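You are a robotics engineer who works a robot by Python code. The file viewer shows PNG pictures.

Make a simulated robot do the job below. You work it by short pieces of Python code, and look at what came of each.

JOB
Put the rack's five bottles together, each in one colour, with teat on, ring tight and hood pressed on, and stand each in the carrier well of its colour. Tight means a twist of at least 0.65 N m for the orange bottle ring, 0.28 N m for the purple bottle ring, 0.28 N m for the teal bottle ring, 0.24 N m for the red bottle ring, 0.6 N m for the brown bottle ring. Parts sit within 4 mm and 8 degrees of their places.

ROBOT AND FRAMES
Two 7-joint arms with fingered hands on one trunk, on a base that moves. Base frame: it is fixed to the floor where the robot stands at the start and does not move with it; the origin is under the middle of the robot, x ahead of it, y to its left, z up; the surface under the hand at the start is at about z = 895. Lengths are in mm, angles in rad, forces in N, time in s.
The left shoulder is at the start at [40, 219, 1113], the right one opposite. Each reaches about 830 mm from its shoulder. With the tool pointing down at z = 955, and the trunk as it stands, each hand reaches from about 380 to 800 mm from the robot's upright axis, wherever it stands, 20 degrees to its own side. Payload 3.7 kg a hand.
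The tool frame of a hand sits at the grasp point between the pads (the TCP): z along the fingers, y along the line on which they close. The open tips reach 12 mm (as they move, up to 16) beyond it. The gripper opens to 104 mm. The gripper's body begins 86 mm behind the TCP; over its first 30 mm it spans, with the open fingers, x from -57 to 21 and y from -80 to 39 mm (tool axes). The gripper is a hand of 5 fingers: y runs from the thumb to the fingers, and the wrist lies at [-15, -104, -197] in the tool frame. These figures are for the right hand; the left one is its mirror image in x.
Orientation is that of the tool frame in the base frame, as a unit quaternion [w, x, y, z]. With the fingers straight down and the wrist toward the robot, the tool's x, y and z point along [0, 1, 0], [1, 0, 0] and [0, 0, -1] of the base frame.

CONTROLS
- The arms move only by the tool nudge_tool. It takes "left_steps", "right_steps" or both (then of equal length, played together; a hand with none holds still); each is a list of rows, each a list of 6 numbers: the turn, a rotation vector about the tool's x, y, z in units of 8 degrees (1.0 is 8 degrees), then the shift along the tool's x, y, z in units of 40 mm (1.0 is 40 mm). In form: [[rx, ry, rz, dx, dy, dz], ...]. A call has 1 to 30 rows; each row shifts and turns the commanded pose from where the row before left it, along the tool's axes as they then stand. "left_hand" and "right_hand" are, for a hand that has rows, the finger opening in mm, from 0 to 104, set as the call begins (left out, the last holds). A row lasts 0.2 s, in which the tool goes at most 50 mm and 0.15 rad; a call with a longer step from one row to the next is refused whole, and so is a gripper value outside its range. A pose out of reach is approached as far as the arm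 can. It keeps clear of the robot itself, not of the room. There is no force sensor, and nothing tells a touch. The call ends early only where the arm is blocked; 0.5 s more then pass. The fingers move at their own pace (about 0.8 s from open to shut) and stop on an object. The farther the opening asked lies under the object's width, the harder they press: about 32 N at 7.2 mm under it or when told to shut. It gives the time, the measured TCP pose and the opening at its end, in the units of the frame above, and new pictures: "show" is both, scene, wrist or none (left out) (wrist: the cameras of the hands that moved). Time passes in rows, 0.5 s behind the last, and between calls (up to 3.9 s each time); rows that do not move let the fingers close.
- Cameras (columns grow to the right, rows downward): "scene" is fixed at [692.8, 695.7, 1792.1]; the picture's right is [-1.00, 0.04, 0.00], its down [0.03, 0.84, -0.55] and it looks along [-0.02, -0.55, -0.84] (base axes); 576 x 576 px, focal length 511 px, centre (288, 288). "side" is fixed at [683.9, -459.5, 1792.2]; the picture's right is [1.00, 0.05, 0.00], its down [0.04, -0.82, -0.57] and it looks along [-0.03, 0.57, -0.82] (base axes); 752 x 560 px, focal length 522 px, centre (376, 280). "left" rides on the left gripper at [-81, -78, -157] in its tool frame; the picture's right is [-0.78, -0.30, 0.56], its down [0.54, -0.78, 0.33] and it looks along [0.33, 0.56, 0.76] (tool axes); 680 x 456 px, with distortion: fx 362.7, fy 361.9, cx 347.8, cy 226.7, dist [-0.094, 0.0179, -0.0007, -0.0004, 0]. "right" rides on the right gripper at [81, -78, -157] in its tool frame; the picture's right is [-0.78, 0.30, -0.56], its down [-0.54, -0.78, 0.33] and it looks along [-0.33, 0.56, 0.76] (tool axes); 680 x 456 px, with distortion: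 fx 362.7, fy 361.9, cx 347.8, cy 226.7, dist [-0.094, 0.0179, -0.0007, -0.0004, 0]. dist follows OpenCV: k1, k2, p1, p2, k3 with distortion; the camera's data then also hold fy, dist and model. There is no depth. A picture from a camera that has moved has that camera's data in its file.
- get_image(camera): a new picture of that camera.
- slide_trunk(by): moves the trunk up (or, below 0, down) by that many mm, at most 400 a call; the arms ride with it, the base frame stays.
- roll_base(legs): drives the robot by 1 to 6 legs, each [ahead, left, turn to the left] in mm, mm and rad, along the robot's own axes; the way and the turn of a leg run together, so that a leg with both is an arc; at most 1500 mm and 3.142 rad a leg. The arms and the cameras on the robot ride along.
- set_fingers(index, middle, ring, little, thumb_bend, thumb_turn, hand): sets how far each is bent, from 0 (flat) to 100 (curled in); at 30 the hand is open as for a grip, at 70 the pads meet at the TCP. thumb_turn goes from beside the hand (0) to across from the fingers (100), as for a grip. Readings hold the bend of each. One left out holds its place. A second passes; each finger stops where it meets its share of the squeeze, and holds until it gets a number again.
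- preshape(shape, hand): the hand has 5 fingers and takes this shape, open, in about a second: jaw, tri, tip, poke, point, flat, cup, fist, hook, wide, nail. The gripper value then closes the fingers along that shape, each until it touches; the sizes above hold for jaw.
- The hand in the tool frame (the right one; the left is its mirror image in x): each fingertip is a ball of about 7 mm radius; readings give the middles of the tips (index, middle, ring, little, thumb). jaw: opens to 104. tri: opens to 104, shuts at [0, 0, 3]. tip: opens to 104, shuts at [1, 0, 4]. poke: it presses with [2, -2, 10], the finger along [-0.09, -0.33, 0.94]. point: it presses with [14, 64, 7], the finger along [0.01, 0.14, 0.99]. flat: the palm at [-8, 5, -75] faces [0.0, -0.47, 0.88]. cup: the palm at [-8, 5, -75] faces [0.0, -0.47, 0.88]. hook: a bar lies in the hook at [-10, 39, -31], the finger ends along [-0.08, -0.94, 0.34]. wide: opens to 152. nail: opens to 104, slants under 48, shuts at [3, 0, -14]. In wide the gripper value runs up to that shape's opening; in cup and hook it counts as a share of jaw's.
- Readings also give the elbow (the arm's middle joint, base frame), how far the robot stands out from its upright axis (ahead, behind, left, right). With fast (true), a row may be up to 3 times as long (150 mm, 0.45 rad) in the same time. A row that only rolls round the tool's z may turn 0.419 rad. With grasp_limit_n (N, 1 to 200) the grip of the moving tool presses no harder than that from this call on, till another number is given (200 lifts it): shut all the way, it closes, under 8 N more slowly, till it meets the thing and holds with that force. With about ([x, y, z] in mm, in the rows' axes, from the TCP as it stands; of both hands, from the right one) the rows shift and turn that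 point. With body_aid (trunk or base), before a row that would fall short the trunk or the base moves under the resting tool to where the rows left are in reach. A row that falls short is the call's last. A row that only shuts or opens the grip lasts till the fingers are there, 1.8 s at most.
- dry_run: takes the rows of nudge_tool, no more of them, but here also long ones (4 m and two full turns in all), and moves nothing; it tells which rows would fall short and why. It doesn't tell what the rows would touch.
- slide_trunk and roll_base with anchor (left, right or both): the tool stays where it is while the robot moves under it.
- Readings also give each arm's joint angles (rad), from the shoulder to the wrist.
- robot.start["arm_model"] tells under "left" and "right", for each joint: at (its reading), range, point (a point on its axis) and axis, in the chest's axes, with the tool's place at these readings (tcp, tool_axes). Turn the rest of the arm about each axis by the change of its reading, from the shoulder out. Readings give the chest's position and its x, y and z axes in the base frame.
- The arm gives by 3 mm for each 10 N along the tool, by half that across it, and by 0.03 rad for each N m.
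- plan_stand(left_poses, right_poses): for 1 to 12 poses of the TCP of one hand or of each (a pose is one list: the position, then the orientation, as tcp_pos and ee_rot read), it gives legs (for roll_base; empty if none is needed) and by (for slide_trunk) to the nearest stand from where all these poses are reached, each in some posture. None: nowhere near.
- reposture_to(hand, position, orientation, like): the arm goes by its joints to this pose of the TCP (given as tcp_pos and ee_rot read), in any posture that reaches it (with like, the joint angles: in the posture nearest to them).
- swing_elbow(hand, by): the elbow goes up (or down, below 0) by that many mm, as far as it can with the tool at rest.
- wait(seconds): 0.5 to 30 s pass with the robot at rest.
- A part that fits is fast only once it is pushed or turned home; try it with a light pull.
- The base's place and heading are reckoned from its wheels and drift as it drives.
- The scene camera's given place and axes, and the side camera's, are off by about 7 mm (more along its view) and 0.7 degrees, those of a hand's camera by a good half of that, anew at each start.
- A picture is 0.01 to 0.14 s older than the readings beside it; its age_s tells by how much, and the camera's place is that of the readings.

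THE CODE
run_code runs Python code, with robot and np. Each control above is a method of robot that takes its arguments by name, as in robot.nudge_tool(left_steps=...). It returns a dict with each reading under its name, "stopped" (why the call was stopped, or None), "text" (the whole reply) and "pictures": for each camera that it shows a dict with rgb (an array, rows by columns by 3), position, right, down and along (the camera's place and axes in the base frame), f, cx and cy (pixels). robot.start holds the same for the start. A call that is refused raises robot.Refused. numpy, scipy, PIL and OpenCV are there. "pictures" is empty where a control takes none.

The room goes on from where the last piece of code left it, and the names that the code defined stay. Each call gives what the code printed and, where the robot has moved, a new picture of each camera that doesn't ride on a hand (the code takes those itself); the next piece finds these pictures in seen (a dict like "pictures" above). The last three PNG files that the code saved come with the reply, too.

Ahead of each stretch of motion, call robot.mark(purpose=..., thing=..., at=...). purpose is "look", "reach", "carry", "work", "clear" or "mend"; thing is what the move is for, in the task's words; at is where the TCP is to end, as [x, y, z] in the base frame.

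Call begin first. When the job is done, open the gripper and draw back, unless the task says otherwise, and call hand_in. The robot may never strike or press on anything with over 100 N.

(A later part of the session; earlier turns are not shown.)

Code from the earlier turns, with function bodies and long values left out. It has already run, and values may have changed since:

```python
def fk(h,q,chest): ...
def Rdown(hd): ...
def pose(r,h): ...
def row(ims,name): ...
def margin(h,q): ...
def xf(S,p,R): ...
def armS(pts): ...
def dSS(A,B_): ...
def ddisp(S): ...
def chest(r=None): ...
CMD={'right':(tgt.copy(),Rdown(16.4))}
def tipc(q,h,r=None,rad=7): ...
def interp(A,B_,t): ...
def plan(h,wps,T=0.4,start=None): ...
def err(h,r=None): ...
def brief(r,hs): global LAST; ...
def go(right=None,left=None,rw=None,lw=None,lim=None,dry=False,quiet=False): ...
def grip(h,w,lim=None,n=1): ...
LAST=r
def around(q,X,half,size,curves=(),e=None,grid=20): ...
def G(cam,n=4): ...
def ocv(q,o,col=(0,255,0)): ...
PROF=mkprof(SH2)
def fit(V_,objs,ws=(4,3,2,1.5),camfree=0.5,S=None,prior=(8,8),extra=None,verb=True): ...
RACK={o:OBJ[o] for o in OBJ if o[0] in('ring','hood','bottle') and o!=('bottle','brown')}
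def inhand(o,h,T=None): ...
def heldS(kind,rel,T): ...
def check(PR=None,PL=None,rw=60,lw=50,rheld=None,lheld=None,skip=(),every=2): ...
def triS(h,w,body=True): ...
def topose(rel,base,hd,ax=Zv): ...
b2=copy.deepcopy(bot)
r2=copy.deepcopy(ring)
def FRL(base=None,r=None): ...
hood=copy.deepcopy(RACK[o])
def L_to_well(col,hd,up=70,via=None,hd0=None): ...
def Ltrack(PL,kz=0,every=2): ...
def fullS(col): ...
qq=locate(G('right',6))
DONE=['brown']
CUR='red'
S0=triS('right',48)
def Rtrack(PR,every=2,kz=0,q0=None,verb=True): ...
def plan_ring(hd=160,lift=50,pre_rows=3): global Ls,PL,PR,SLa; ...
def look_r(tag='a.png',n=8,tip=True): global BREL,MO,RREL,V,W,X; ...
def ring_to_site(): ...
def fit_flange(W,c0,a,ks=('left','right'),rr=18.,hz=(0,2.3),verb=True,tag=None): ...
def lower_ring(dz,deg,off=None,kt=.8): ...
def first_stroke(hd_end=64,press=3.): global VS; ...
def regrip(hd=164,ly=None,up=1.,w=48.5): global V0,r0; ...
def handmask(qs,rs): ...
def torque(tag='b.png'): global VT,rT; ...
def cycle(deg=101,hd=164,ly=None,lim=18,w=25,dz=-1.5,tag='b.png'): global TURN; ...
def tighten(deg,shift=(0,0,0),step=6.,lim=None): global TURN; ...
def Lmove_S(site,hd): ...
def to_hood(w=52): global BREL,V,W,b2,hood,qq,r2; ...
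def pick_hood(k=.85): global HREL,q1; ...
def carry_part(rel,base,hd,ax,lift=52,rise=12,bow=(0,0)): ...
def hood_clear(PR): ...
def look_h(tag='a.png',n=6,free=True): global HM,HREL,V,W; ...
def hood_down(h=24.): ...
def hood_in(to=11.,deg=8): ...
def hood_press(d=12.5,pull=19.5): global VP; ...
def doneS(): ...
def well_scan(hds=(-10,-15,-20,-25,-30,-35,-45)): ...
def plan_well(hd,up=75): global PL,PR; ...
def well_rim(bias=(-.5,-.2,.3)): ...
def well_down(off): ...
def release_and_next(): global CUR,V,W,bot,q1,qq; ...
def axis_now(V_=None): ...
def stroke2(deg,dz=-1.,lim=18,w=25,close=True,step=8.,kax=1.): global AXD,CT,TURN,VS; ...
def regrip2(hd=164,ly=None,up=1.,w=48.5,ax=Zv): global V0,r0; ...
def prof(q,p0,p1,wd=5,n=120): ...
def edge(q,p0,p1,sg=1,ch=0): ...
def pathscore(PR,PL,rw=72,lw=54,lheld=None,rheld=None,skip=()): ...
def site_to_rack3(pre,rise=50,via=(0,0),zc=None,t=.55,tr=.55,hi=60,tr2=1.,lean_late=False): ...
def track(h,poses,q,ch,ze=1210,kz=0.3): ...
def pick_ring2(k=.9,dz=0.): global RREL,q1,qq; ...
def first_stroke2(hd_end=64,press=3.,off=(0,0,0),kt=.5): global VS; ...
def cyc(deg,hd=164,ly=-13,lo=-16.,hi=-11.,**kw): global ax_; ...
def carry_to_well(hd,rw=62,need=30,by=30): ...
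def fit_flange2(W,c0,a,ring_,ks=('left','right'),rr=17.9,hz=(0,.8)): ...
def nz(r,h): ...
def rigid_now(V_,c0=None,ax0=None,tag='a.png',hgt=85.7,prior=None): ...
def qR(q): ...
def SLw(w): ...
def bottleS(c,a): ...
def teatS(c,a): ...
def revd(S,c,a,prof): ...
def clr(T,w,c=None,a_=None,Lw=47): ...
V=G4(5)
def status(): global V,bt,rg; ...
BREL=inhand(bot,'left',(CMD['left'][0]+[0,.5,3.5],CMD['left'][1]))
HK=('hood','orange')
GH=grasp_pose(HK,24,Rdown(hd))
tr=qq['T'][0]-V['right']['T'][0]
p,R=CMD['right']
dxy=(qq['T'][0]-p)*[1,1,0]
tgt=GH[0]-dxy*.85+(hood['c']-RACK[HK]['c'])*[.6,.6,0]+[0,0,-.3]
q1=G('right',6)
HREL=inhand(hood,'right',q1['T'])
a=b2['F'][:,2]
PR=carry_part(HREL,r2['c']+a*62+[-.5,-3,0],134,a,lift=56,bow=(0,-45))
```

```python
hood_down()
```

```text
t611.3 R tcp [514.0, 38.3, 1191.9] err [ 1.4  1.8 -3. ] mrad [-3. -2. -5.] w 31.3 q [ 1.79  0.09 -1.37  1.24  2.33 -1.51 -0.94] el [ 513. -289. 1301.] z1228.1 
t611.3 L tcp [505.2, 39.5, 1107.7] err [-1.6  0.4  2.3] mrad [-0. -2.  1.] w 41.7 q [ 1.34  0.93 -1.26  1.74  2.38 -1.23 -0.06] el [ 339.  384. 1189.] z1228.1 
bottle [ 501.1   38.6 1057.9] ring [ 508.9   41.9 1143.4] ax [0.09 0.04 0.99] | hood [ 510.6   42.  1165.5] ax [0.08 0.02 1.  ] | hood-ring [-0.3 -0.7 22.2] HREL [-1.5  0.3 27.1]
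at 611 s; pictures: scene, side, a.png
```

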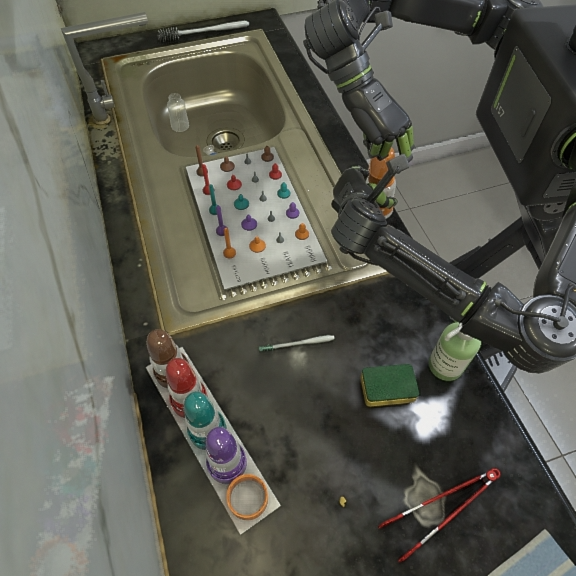

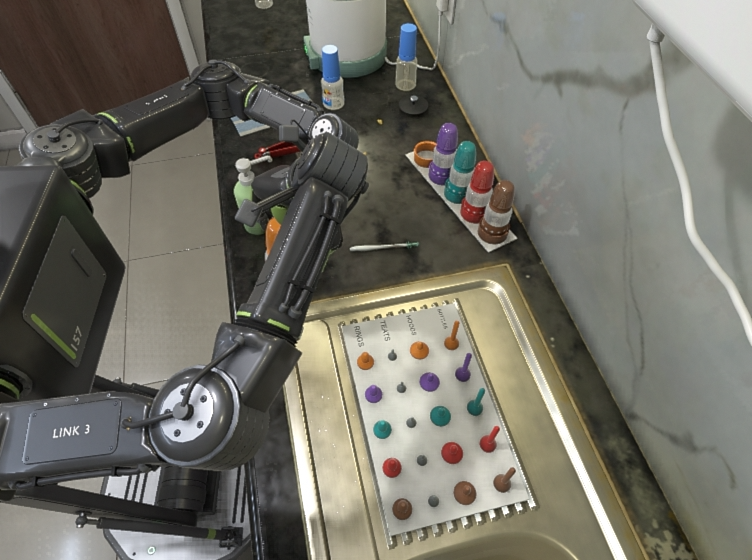

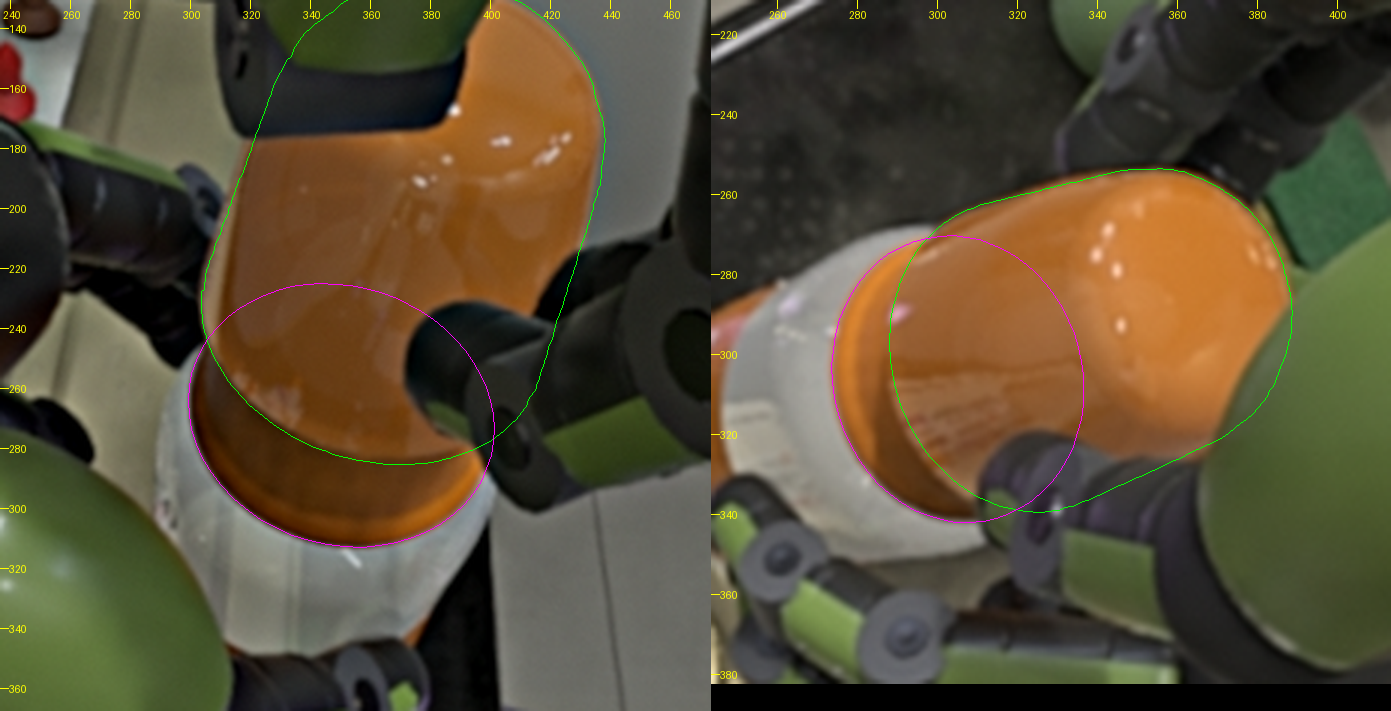

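```python
E1={h:err(h)[0] for h in('right','left')}; hood_in(); print(FRL(E1))
```

```text
t612.8 R tcp [512.5, 40.2, 1181.8] err [ 0.5  2.8 -1.9] mrad [-1.  1. -2.] w 31.4 q [ 1.81  0.13 -1.42  1.32  2.32 -1.41 -0.81] el [ 516. -303. 1306.] z1227.5 
t612.8 L tcp [507.8, 39.4, 1107.9] err [1.  0.3 2.5] mrad [-1. -1. -1.] w 41.7 q [ 1.33  0.93 -1.26  1.74  2.38 -1.23 -0.06] el [ 339.  384. 1189.] z1227.5 
bottle [ 501.3   37.9 1057. ] ring [ 510.1   40.8 1142.4] ax [0.1  0.03 0.99] | hood [ 510.4   41.6 1155.3] ax [0.1  0.04 0.99] | hood-ring [-1.   0.3 12.9] HREL [-1.5  0.3 27.1]
[array([-6.1,  6.7,  3.8]), array([13.6, -3.3, -2.3])]
at 613 s; pictures: scene, side, a.png
```

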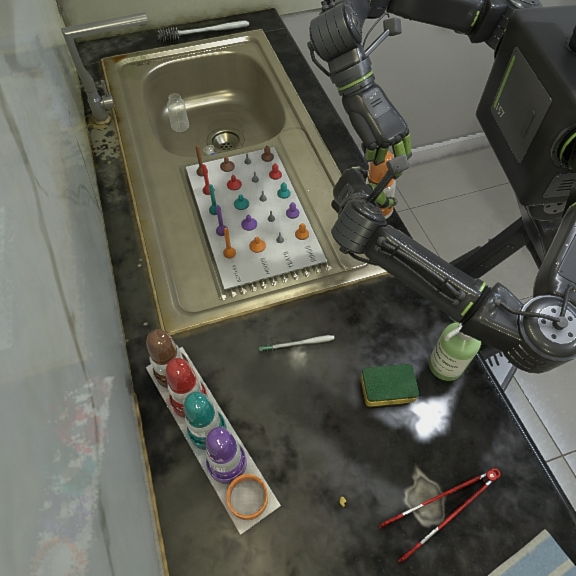

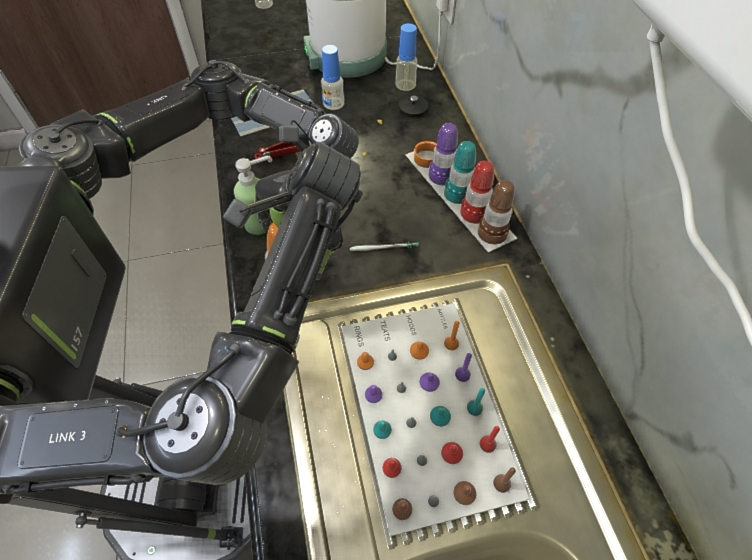

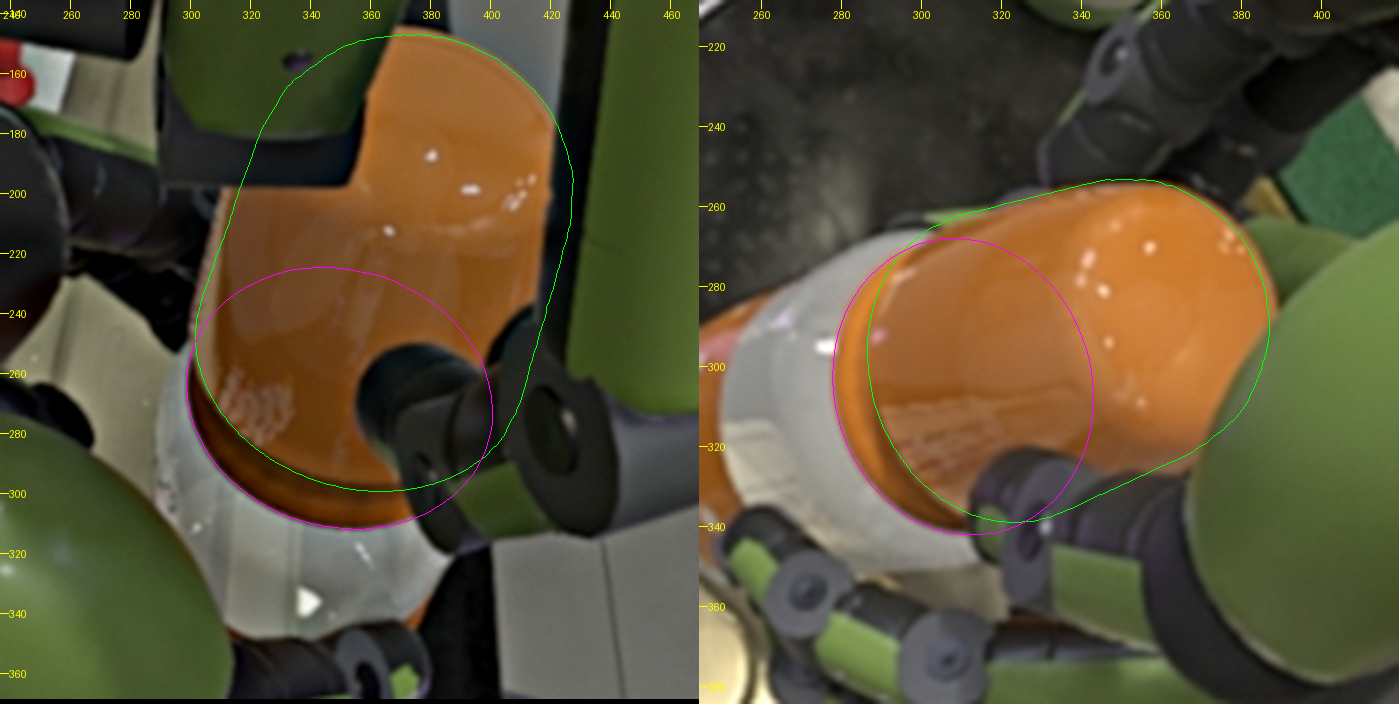

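```python
hood_press(13.6,20.6)
```

```text
t614.3 R tcp [512.0, 41.3, 1175.7] err [1.4 4.4 5.5] mrad [ 4.  3. -9.] w 30.9 q [ 1.79  0.13 -1.42  1.33  2.3  -1.39 -0.81] el [ 516. -305. 1299.] z1227.5 
t614.3 L tcp [505.7, 38.7, 1104.8] err [-1.1 -0.4 -0.6] mrad [ 3.  1. -1.] w 41.6 q [ 1.33  0.93 -1.27  1.75  2.38 -1.22 -0.05] el [ 338.  385. 1182.] z1227.5 
bottle [ 500.3   36.8 1051.9] ring [ 509.6   40.6 1137.2] ax [0.11 0.04 0.99] | hood [ 510.4   42.  1149. ] ax [0.1  0.03 0.99] | hood-ring [-0.5  0.9 11.9] HREL [-1.5  0.3 27.1]
[array([-2.6, 16.5, 28.3]), array([  7.3,  -2.6, -15.4])]
t615.6 R tcp [513.4, 39.3, 1187.0] err [ 0.7  1.7 -3.7] mrad [-6.  4. -2.] w 29.9 q [ 1.8   0.12 -1.4   1.3   2.31 -1.43 -0.81] el [ 515. -301. 1307.] z1227.5 
t615.6 L tcp [507.1, 38.8, 1110.5] err [ 0.3 -0.3  5.1] mrad [-4. -2. -2.] w 41.7 q [ 1.34  0.93 -1.26  1.74  2.39 -1.23 -0.05] el [ 339.  382. 1186.] z1227.5 
bottle [ 501.2   37.3 1060.6] ring [ 510.1   39.7 1146. ] ax [0.1  0.03 0.99] | hood [ 511.2   40.1 1159.9] ax [0.1  0.04 0.99] | hood-ring [-0.3  0.1 13.9] HREL [-1.5  0.3 27.1]
[array([-4.3, -0.7, -2.1]), array([ 7. , -8.6, 13.1])]
at 616 s; pictures: scene, side, a.png, b.png, c.png
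```

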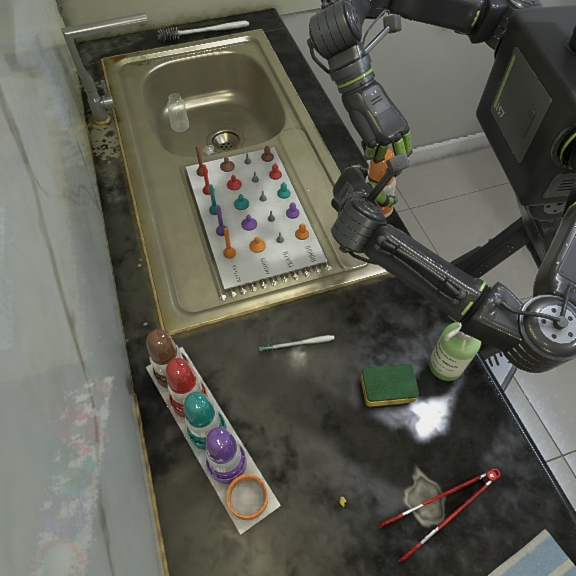

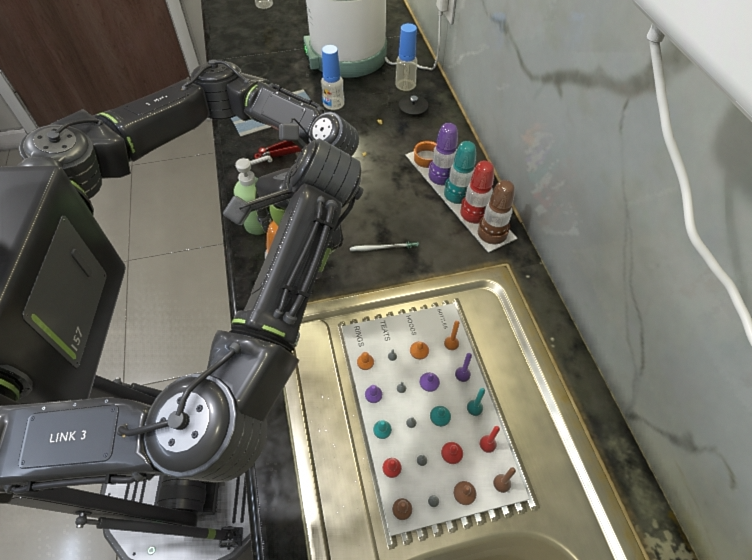

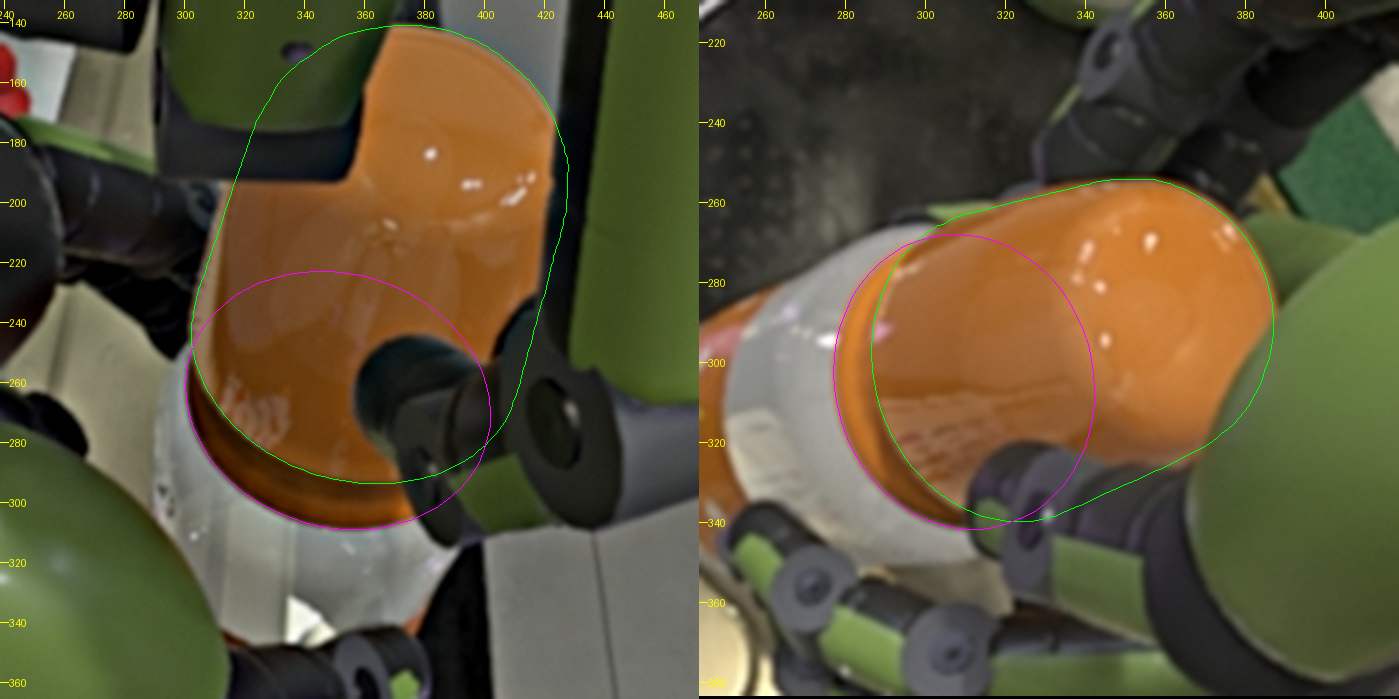

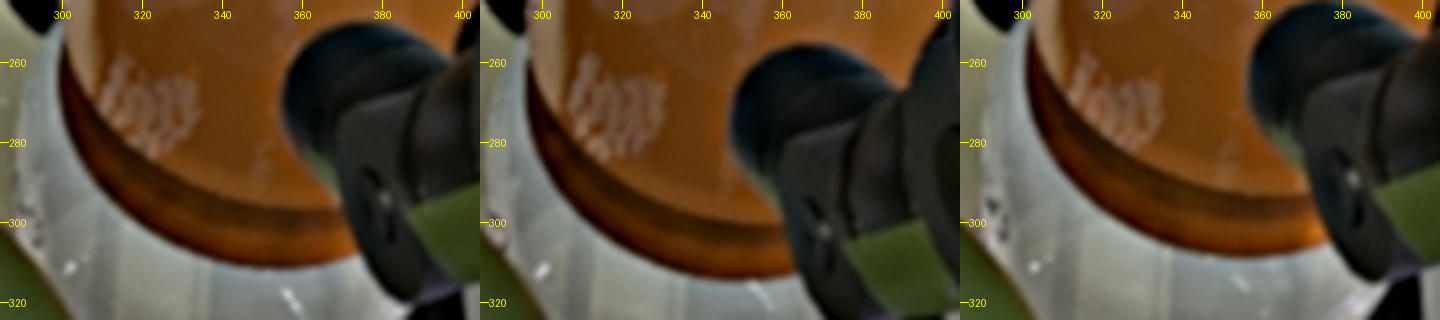

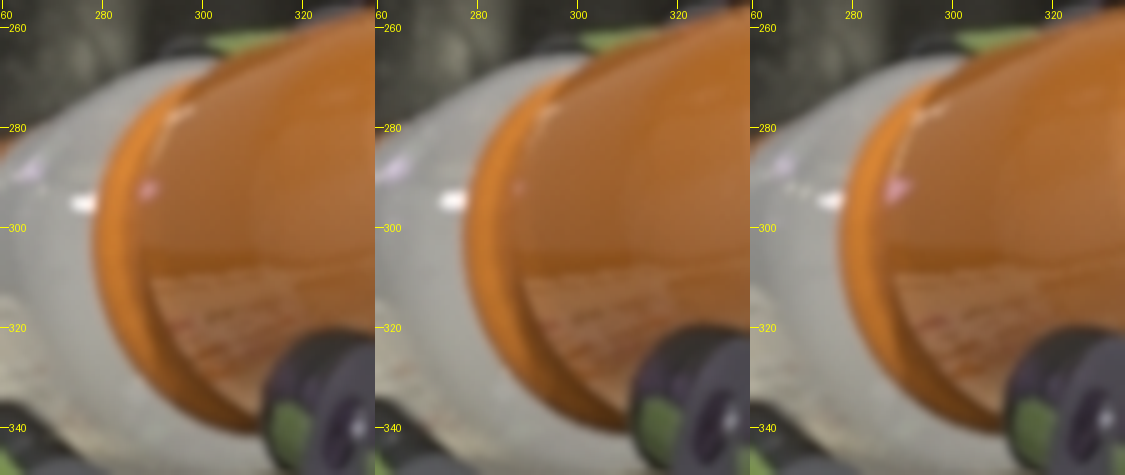

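```python
BREL=inhand(b2,'left',V['left']['T']); print(BREL[0].round(1),BREL[1][:,2].round(3))
well_scan((10,5,0,-5,-10,-15,-20,-25,-30)); print(S0 if False else '', robot.start['right_tcp_pos'], robot.start['right_ee_rot'], robot.start['left_tcp_pos'])
```

```text
[35.4 -2.  35.4] [-0.71  0.03 -0.7 ]
10 done -4 wells 11 wall 125 disp 16 el [ 341.  377. 1154.] q [ 1.2   0.89 -1.42  0.98  0.43 -0.93  2.45] mg 39 err 0.0
5 done -1 wells 11 wall 122 disp 21 el [ 331.  384. 1155.] q [ 1.19  0.93 -1.41  1.    0.45 -0.84  2.38] mg 42 err 0.0
0 done 2 wells 11 wall 118 disp 26 el [ 322.  389. 1156.] q [ 1.18  0.96 -1.41  1.01  0.48 -0.74  2.31] mg 45 err 0.0
-5 done 5 wells 11 wall 115 disp 31 el [ 316.  394. 1157.] q [ 1.18  0.99 -1.4   1.    0.54 -0.64  2.21] mg 49 err 0.0
-10 done 9 wells 11 wall 112 disp 37 el [ 311.  396. 1158.] q [ 1.17  1.   -1.4   0.97  0.63 -0.54  2.07] mg 49 err 0.0
-15 done 13 wells 11 wall 109 disp 42 el [ 309.  398. 1159.] q [ 1.17  1.01 -1.4   0.93  0.77 -0.44  1.88] mg 49 err 0.0
-20 done 17 wells 11 wall 107 disp 46 el [ 309.  398. 1160.] q [ 1.18  1.01 -1.42  0.88  1.02 -0.36  1.6 ] mg 49 err 0.0
-25 done 20 wells 11 wall 104 disp 47 el [ 312.  396. 1159.] q [ 1.18  1.   -1.4   0.8   1.4  -0.31  1.17] mg 49 err 0.0
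-30 done 24 wells 11 wall 102 disp 42 el [ 318.  391. 1151.] q [ 1.14  0.97 -1.29  0.7   1.76 -0.36  0.68] mg 49 err 0.0
 [564.7, -169.9, 1155.9] [-0.001, 0.707, 0.707, -0.001] [468.0, 304.8, 1226.6]
at 616 s; pictures: none, as the robot has not moved
```

```python
NXT=None; hd=-12; a=b2['F'][:,2]
p,R=CMD['right']; up=p+a*50
PR=[CMD['right']]*2+plan('right',[(up,R,110),(np.array([535,-60,1238.]),interp((up,R),(up,Rdown(95)),.5)[1],200),(np.array([555,-165,1215.]),Rdown(95),160)])
PL=[CMD['left']]*5+L_to_well(CUR,hd,75)
print(Rtrack(PR,verb=False)); check(PR,PL,rw=62,lw=54,lheld=('full',BREL))
print('done',[round(dSS(np.vstack([xf(triS('left',54),*T),heldS('full',BREL,T)]),doneS())) for T in PL])
print([ (T[0]).round().tolist() for T in PL[::2]])
# exact clearance of right fingers to hood while leaving
HP=np.vstack([PROF['hood'],[0,PROF['hood'][-1,1]]])
o=[]
for i,T in enumerate(PR[:12]):
    TL_=PL[min(i,len(PL)-1)]; c_=TL_[0]+[0,0,3]+TL_[1]@BREL[0]; a_=TL_[1]@BREL[1][:,2]
    o.append(round(revd(xf(triS('right',62),T[0]+[.7,2.5,-2.5],T[1]),c_+a_*100,a_,HP).min(),1))
print([float(x) for x in o])
```

```text
(np.float64(0.1277684598858243), np.float64(0.5040047170090919), np.float64(2.0900617893805017e-12), array([ 1.91,  0.82, -1.41,  1.78,  2.21, -1.35, -0.5 ]), array([ 446.3 , -507.99, 1308.17]), np.float64(-1.3453366044722077))
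27 rows
  R-L [12, 12, 14, 21, 32, 32, 41, 74, 109, 149, 195, 235, 265, 288, 315, 346, 375, 389, 405, 424, 447, 470, 483, 495, 501, 503, 503]
  R-rack [261, 261, 266, 278, 294, 301, 302, 304, 299, 293, 288, 283, 282, 282, 282, 282, 282, 282, 282, 282, 282, 282, 282, 282, 282, 282, 282]
  L-rack 174  disp 56  chest 125  mgR 50  mgL 48  ikerr 0
  end R [ 1.91  0.82 -1.41  1.78  2.21 -1.35 -0.5 ] [ 446. -508. 1308.] L [ 1.3   1.08 -1.38  1.07  0.79 -0.65  1.86] [ 299.  408. 1187.]
done [302, 302, 302, 302, 302, 303, 307, 316, 324, 312, 299, 284, 270, 252, 229, 203, 179, 156, 128, 101, 74, 42, 19, 11, 11, 14, 15]
[[507.0, 39.0, 1105.0], [507.0, 39.0, 1105.0], [507.0, 39.0, 1105.0], [514.0, 55.0, 1105.0], [528.0, 87.0, 1106.0], [548.0, 128.0, 1106.0], [572.0, 174.0, 1106.0], [598.0, 224.0, 1105.0], [629.0, 283.0, 1102.0], [660.0, 344.0, 1099.0], [695.0, 409.0, 1088.0], [729.0, 475.0, 1074.0], [750.0, 516.0, 1047.0], [758.0, 531.0, 1032.0]]
[10.9, 10.9, 11.6, 15.2, 22.9, 20.0, 28.0, 63.3, 100.4, 142.1, 188.5, 229.1]
at 616 s; pictures: none, as the robot has not moved
```

```python
PL=[CMD['left']]*5+L_to_well(CUR,hd,75,via=(-24,12,0))
dn=[round(dSS(np.vstack([xf(triS('left',54),*T),heldS('full',BREL,T)]),doneS())) for T in PL]; print(dn[-8:])
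check(PR,PL,rw=62,lw=54,lheld=('full',BREL))
qL=np.array(LAST['left_joint angles']); dd=[]
for T in PL:
    Q,e,pt=track('left',[T],qL,chest(),kz=0); qL=Q[-1]; dd.append(ddisp(np.vstack([armS(pt),xf(triS('left',54),*T),heldS('full',BREL,T)])))
assert min(dn)>=11 and min(dd)>40
carry_to_well(hd)
```

```text
[112, 82, 50, 26, 16, 13, 15, 15]
27 rows
  R-L [12, 12, 14, 21, 32, 32, 41, 76, 113, 154, 201, 243, 273, 297, 324, 355, 386, 402, 417, 434, 454, 476, 487, 498, 502, 503, 503]
  R-rack [261, 261, 266, 278, 294, 301, 302, 304, 299, 293, 288, 283, 282, 282, 282, 282, 282, 282, 282, 282, 282, 282, 282, 282, 282, 282, 282]
  L-rack 174  disp 56  chest 125  mgR 50  mgL 48  ikerr 0
  end R [ 1.91  0.82 -1.41  1.78  2.21 -1.35 -0.5 ] [ 446. -508. 1308.] L [ 1.28  1.08 -1.34  1.07  0.78 -0.66  1.85] [ 298.  408. 1184.]
t622.4 R tcp [555.7, -162.3, 1213.2] err [ 0.7  2.7 -1.8] mrad [-8. -0. -1.] w 61.0 q [ 1.93  0.81 -1.44  1.78  2.22 -1.33 -0.5 ] el [ 442. -507. 1314.] z1228.6 
t622.4 L tcp [758.2, 531.9, 1032.5] err [0.4 1.1 0.9] mrad [-7. -4. -0.] w 41.4 q [ 1.27  1.08 -1.32  1.08  0.78 -0.66  1.84] el [ 295.  407. 1186.] z1228.6 
disp at bottom 35.86246968289312
left well offset [-0.47  2.34] 43; scene well offset [-0.86 -0.26] 52; side well offset [0.11 0.06] 137; 
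rigid base [759.  529.7 981.1] axis [-0.03 -0.01  1.  ] moved [-1.4 -1.6 -1.2 -1.9  0.6] sd [0.2 0.4 0.4 0.3 0.4] cost/n 0.068 off [[0.0, -0.0], [0.0, -0.0]]
rigid base [760.1 531.  981. ] axis [-0.04 -0.01  1.  ] moved [ 0.6  1.2 -0.  -0.3  0.2] sd [0.2 0.2 0.2 0.2 0.1] cost/n 0.112 off [[-0.0, 0.4], [-0.3, 0.8], [0.4, -0.3]]
base-well fixed cams [ 1.  -0.5 74.6] all [ 2.1  0.8 74.5] BREL [35.2 -1.2 37.3] [-0.69  0.01 -0.73]
at 622 s; pictures: scene, side, a.png
```

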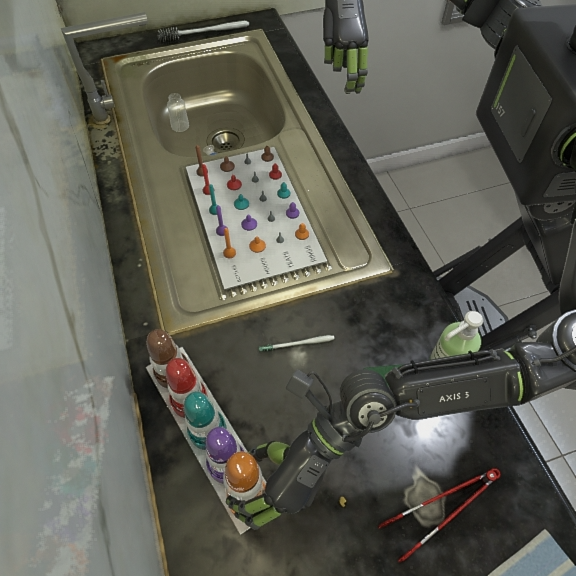

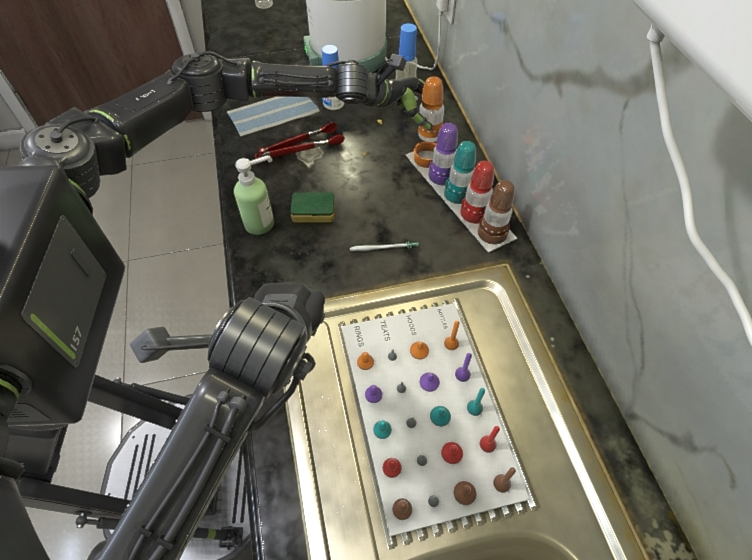

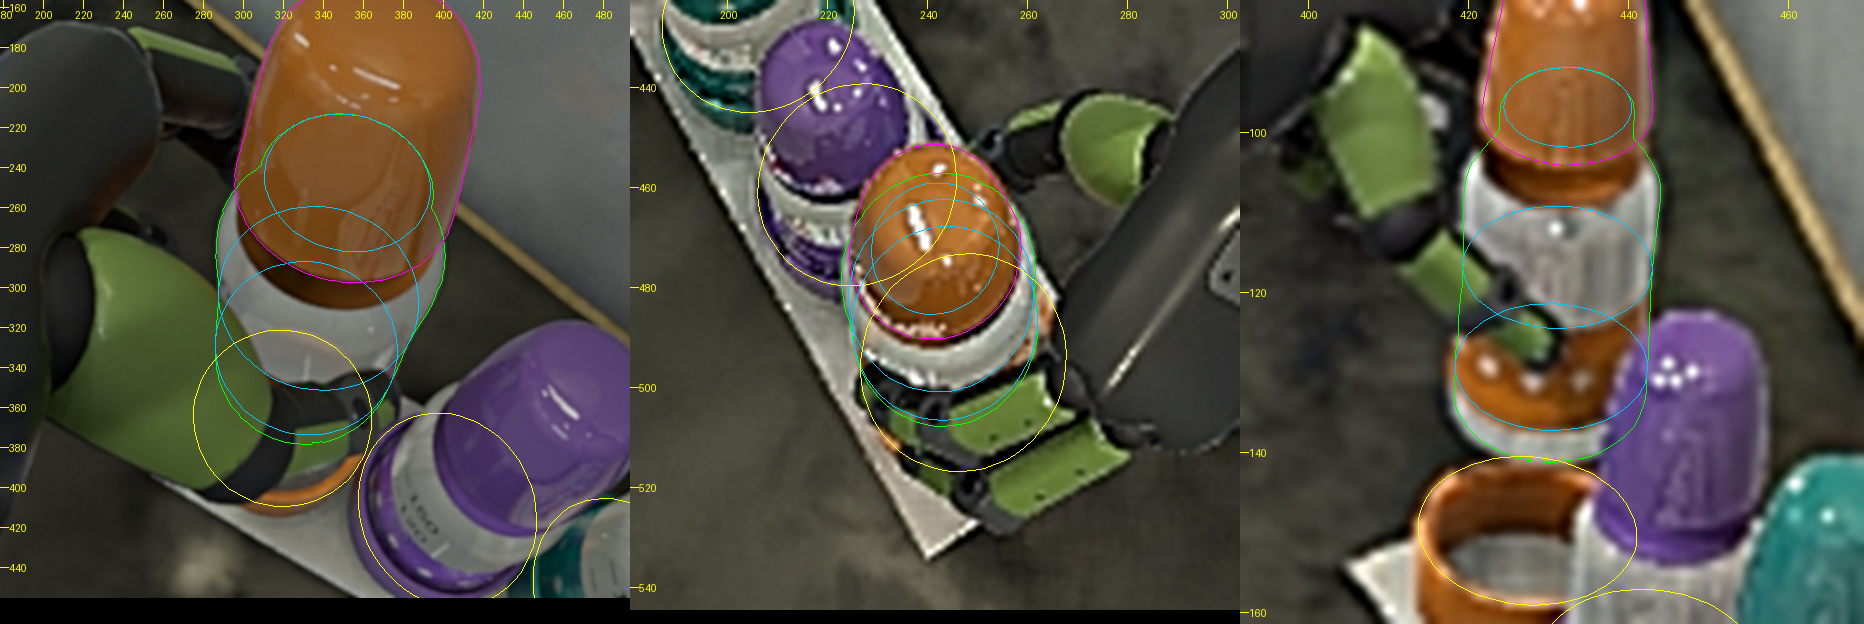

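```python
well_rim(bias=(-.6,-.5,.2))
```

```text
0 [758. 531. 988.] hd -13 q [ 1.22  1.02 -1.34  0.98  0.79 -0.61  1.83] el [ 309.  399. 1170.] disp 53 rack 457 wall 115 mg 94 e 0.0
1 [758. 531. 957.] hd -13 q [ 1.17  0.98 -1.35  0.92  0.75 -0.54  1.88] el [ 315.  393. 1157.] disp 38 rack 449 wall 115 mg 89 e 0.0
t624.6 L tcp [759.0, 529.0, 987.7] err [ 0.6 -1.8 -0.2] mrad [-0. -2.  2.] w 41.4 q [ 1.2   1.03 -1.32  1.    0.77 -0.62  1.84] el [ 306.  400. 1167.] z1228.6 
left well offset [-0.46  1.76] 42; scene well offset [-0.6  -0.06] 63; side well offset [0.06 0.05] 125; 
rigid base [758.1 528.9 936.3] axis [ 0. -0.  1.] moved [-0.8 -0.3  0.6  0.2  0.2] sd [0.2 0.4 0.4 0.4 0.4] cost/n 0.077 off [[0.0, -0.0], [0.0, -0.0]]
rigid base [759.8 529.8 935.7] axis [-0.01 -0.    1.  ] moved [ 1.2  0.8 -0.6 -0.4  0.2] sd [0.2 0.2 0.2 0.2 0.1] cost/n 0.1 off [[-0.1, 0.2], [-0.3, 0.5], [0.4, -0.0]]
base-well fixed cams [ 0.1 -1.4 29.8] all [ 1.8 -0.4 29.2] BREL [34.8 -0.7 37.8] [-0.68  0.01 -0.73]
at 625 s; pictures: scene, side, a.png
```

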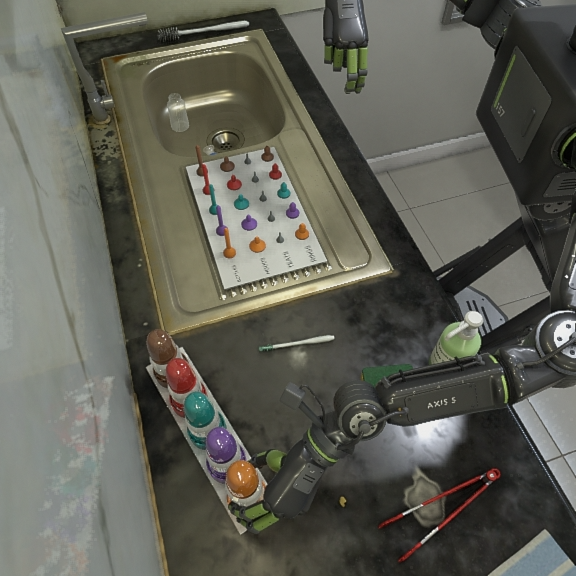

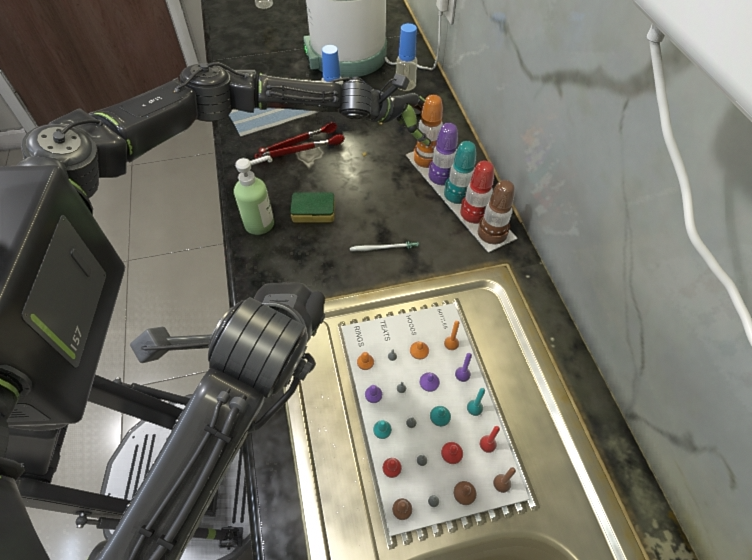

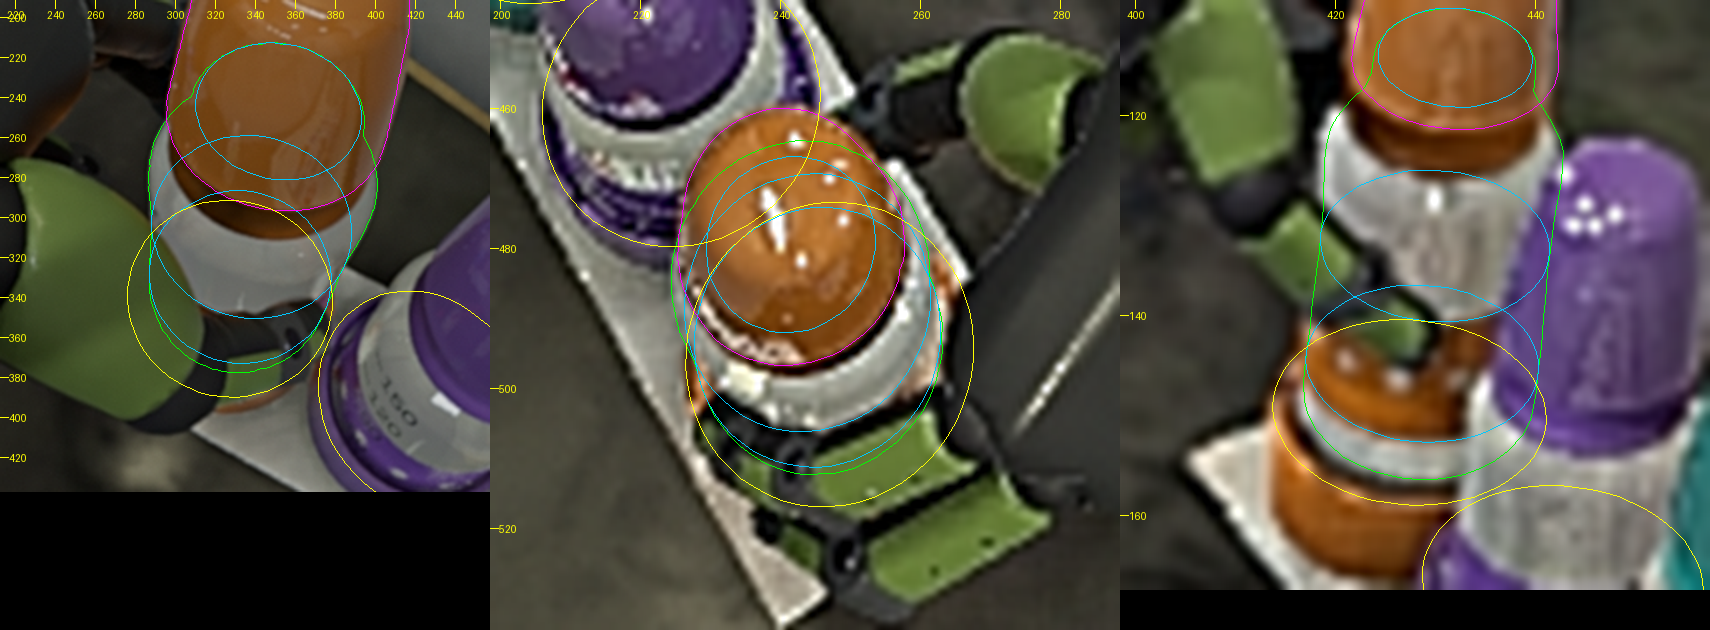

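```python
well_down(np.array([.6,-1.,29.5]))
```

```text
t626.5 L tcp [759.8, 530.8, 959.9] err [ 2.  -1.   1.5] mrad [-1. -4. -0.] w 41.6 q [ 1.15  1.   -1.31  0.94  0.74 -0.56  1.87] el [ 308.  396. 1155.] z1228.6 
left well offset [-0.2   0.99] 87; scene well offset [-0.39  0.13] 68; side well offset [0.09 0.04] 121; 
rigid base [758.3 530.1 908.5] axis [-0.    0.01  1.  ] moved [-0.6  0.7  0.7  0.7  0.1] sd [0.2 0.5 0.5 0.4 0.5] cost/n 0.09 off [[0.0, -0.0], [0.0, 0.0]]
rigid base [759.5 529.5 908.1] axis [-0.01  0.01  1.  ] moved [ 0.8 -0.2 -0.4 -0.   0.6] sd [0.2 0.2 0.2 0.2 0.1] cost/n 0.103 off [[-0.1, 0.1], [-0.3, 0.2], [0.1, 0.1]]
base-well fixed cams [ 0.4 -0.1  2. ] all [ 1.6 -0.7  1.6] BREL [34.4 -1.2 37.8] [-0.68  0.03 -0.73]
at 627 s; pictures: scene, side, a.png
```

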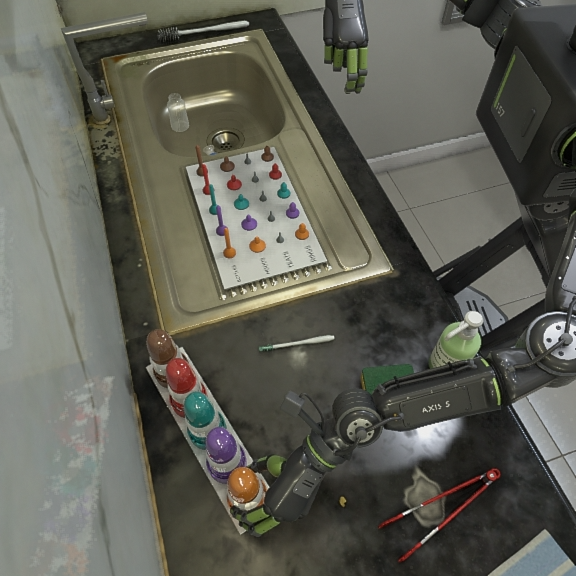

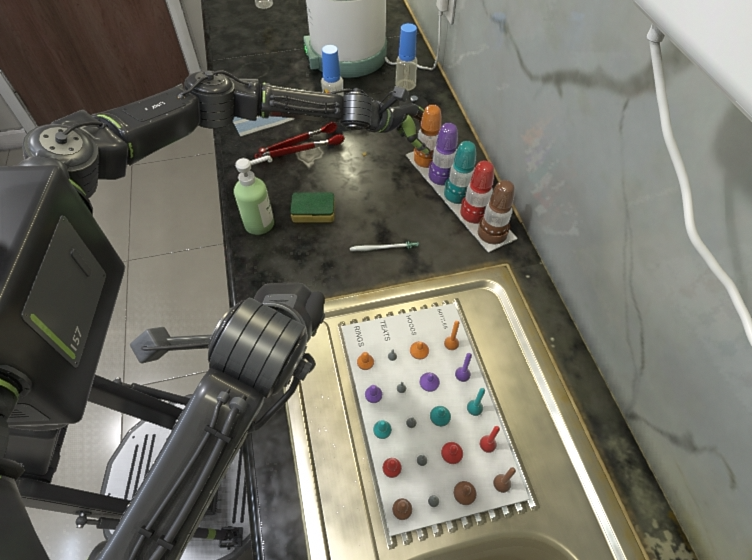

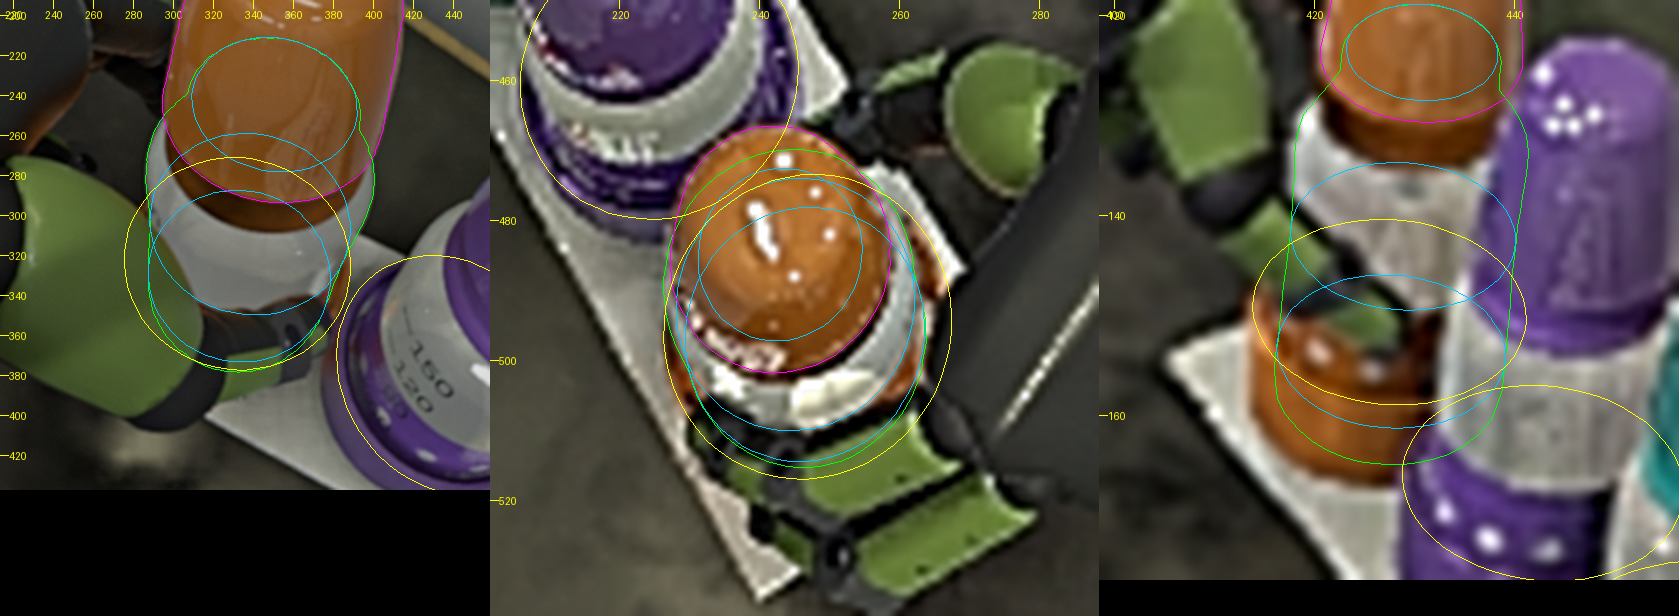

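```python
def L_back(d=120):
    p,R=CMD['left']; return [CMD['left']]*2+plan('left',[(p-R[:,2]*d,R,115)])
PLb=L_back(); Ltrack(PLb,every=2)
qL=np.array(LAST['left_joint angles']); dd=[]; mg=[]
for T in PLb:
    Q,e,pt=track('left',[T],qL,chest(),kz=0); qL=Q[-1]; dd.append(ddisp(np.vstack([armS(pt),xf(triS('left',72),*T)]))); mg.append(margin('left',qL))
print(np.round(dd),np.round(mg,2)); assert min(dd)>25 and min(mg)>.2
NXT=None; release_and_next(); print(DONE)
```

```text
0 [758. 532. 958.] hd -13 q [ 1.15  0.98 -1.31  0.92  0.75 -0.55  1.85] el [ 314.  393. 1155.] disp 37 rack 451 wall 115 mg 89 e 0.0
2 [754. 533. 962.] hd -13 q [ 1.15  1.   -1.31  0.95  0.75 -0.56  1.86] el [ 309.  396. 1158.] disp 41 rack 454 wall 118 mg 91 e 0.0
4 [731. 538. 988.] hd -13 q [ 1.16  1.11 -1.3   1.1   0.76 -0.62  1.87] el [ 281.  412. 1171.] disp 64 rack 474 wall 139 mg 106 e 0.0
6 [ 705.  544. 1017.] hd -13 q [ 1.19  1.23 -1.29  1.23  0.8  -0.67  1.85] el [ 251.  425. 1187.] disp 88 rack 487 wall 162 mg 115 e 0.0
8 [ 682.  549. 1042.] hd -13 q [ 1.21  1.32 -1.28  1.33  0.84 -0.71  1.82] el [ 226.  433. 1199.] disp 106 rack 501 wall 183 mg 118 e 0.0
9 [ 678.  550. 1046.] hd -13 q [ 1.21  1.33 -1.28  1.34  0.85 -0.71  1.82] el [ 222.  434. 1201.] disp 110 rack 503 wall 186 mg 117 e 0.0
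[ 37.  37.  41.  51.  64.  76.  88.  98. 106. 110.] [0.89 0.89 0.91 0.98 1.06 1.13 1.15 1.16 1.18 1.17]
clear [np.float64(5.6), np.float64(5.6), np.float64(5.8), np.float64(7.5), np.float64(15.8), np.float64(24.7), np.float64(35.5), np.float64(47.8), np.float64(57.3), np.float64(61.0)] [np.float64(12.7), np.float64(12.7), np.float64(16.2), np.float64(26.7), np.float64(42.6), np.float64(59.5), np.float64(77.2), np.float64(95.4), np.float64(108.8), np.float64(114.0)]
t629.5 L tcp [675.6, 550.0, 1045.1] err [-2.3 -0.1 -1. ] mrad [-0. -2.  2.] w 73.2 q [ 1.24  1.35 -1.31  1.36  0.85 -0.71  1.84] el [ 218.  436. 1205.] z1227.8 
rigid base [757.2 529.9 908.9] axis [-0. -0.  1.] moved [-0.8 -0.5  2.   0.2 -0. ] sd [0.3 0.3 0.4 0.1 0.2] cost/n 0.092 off [[0.3, 0.2], [0.4, 0.1], [0.0, -0.7]]
in well [-0.8 -0.3  2.4]
['brown', 'red', 'teal', 'purple', 'orange']
at 630 s; pictures: scene, side, a.png
```

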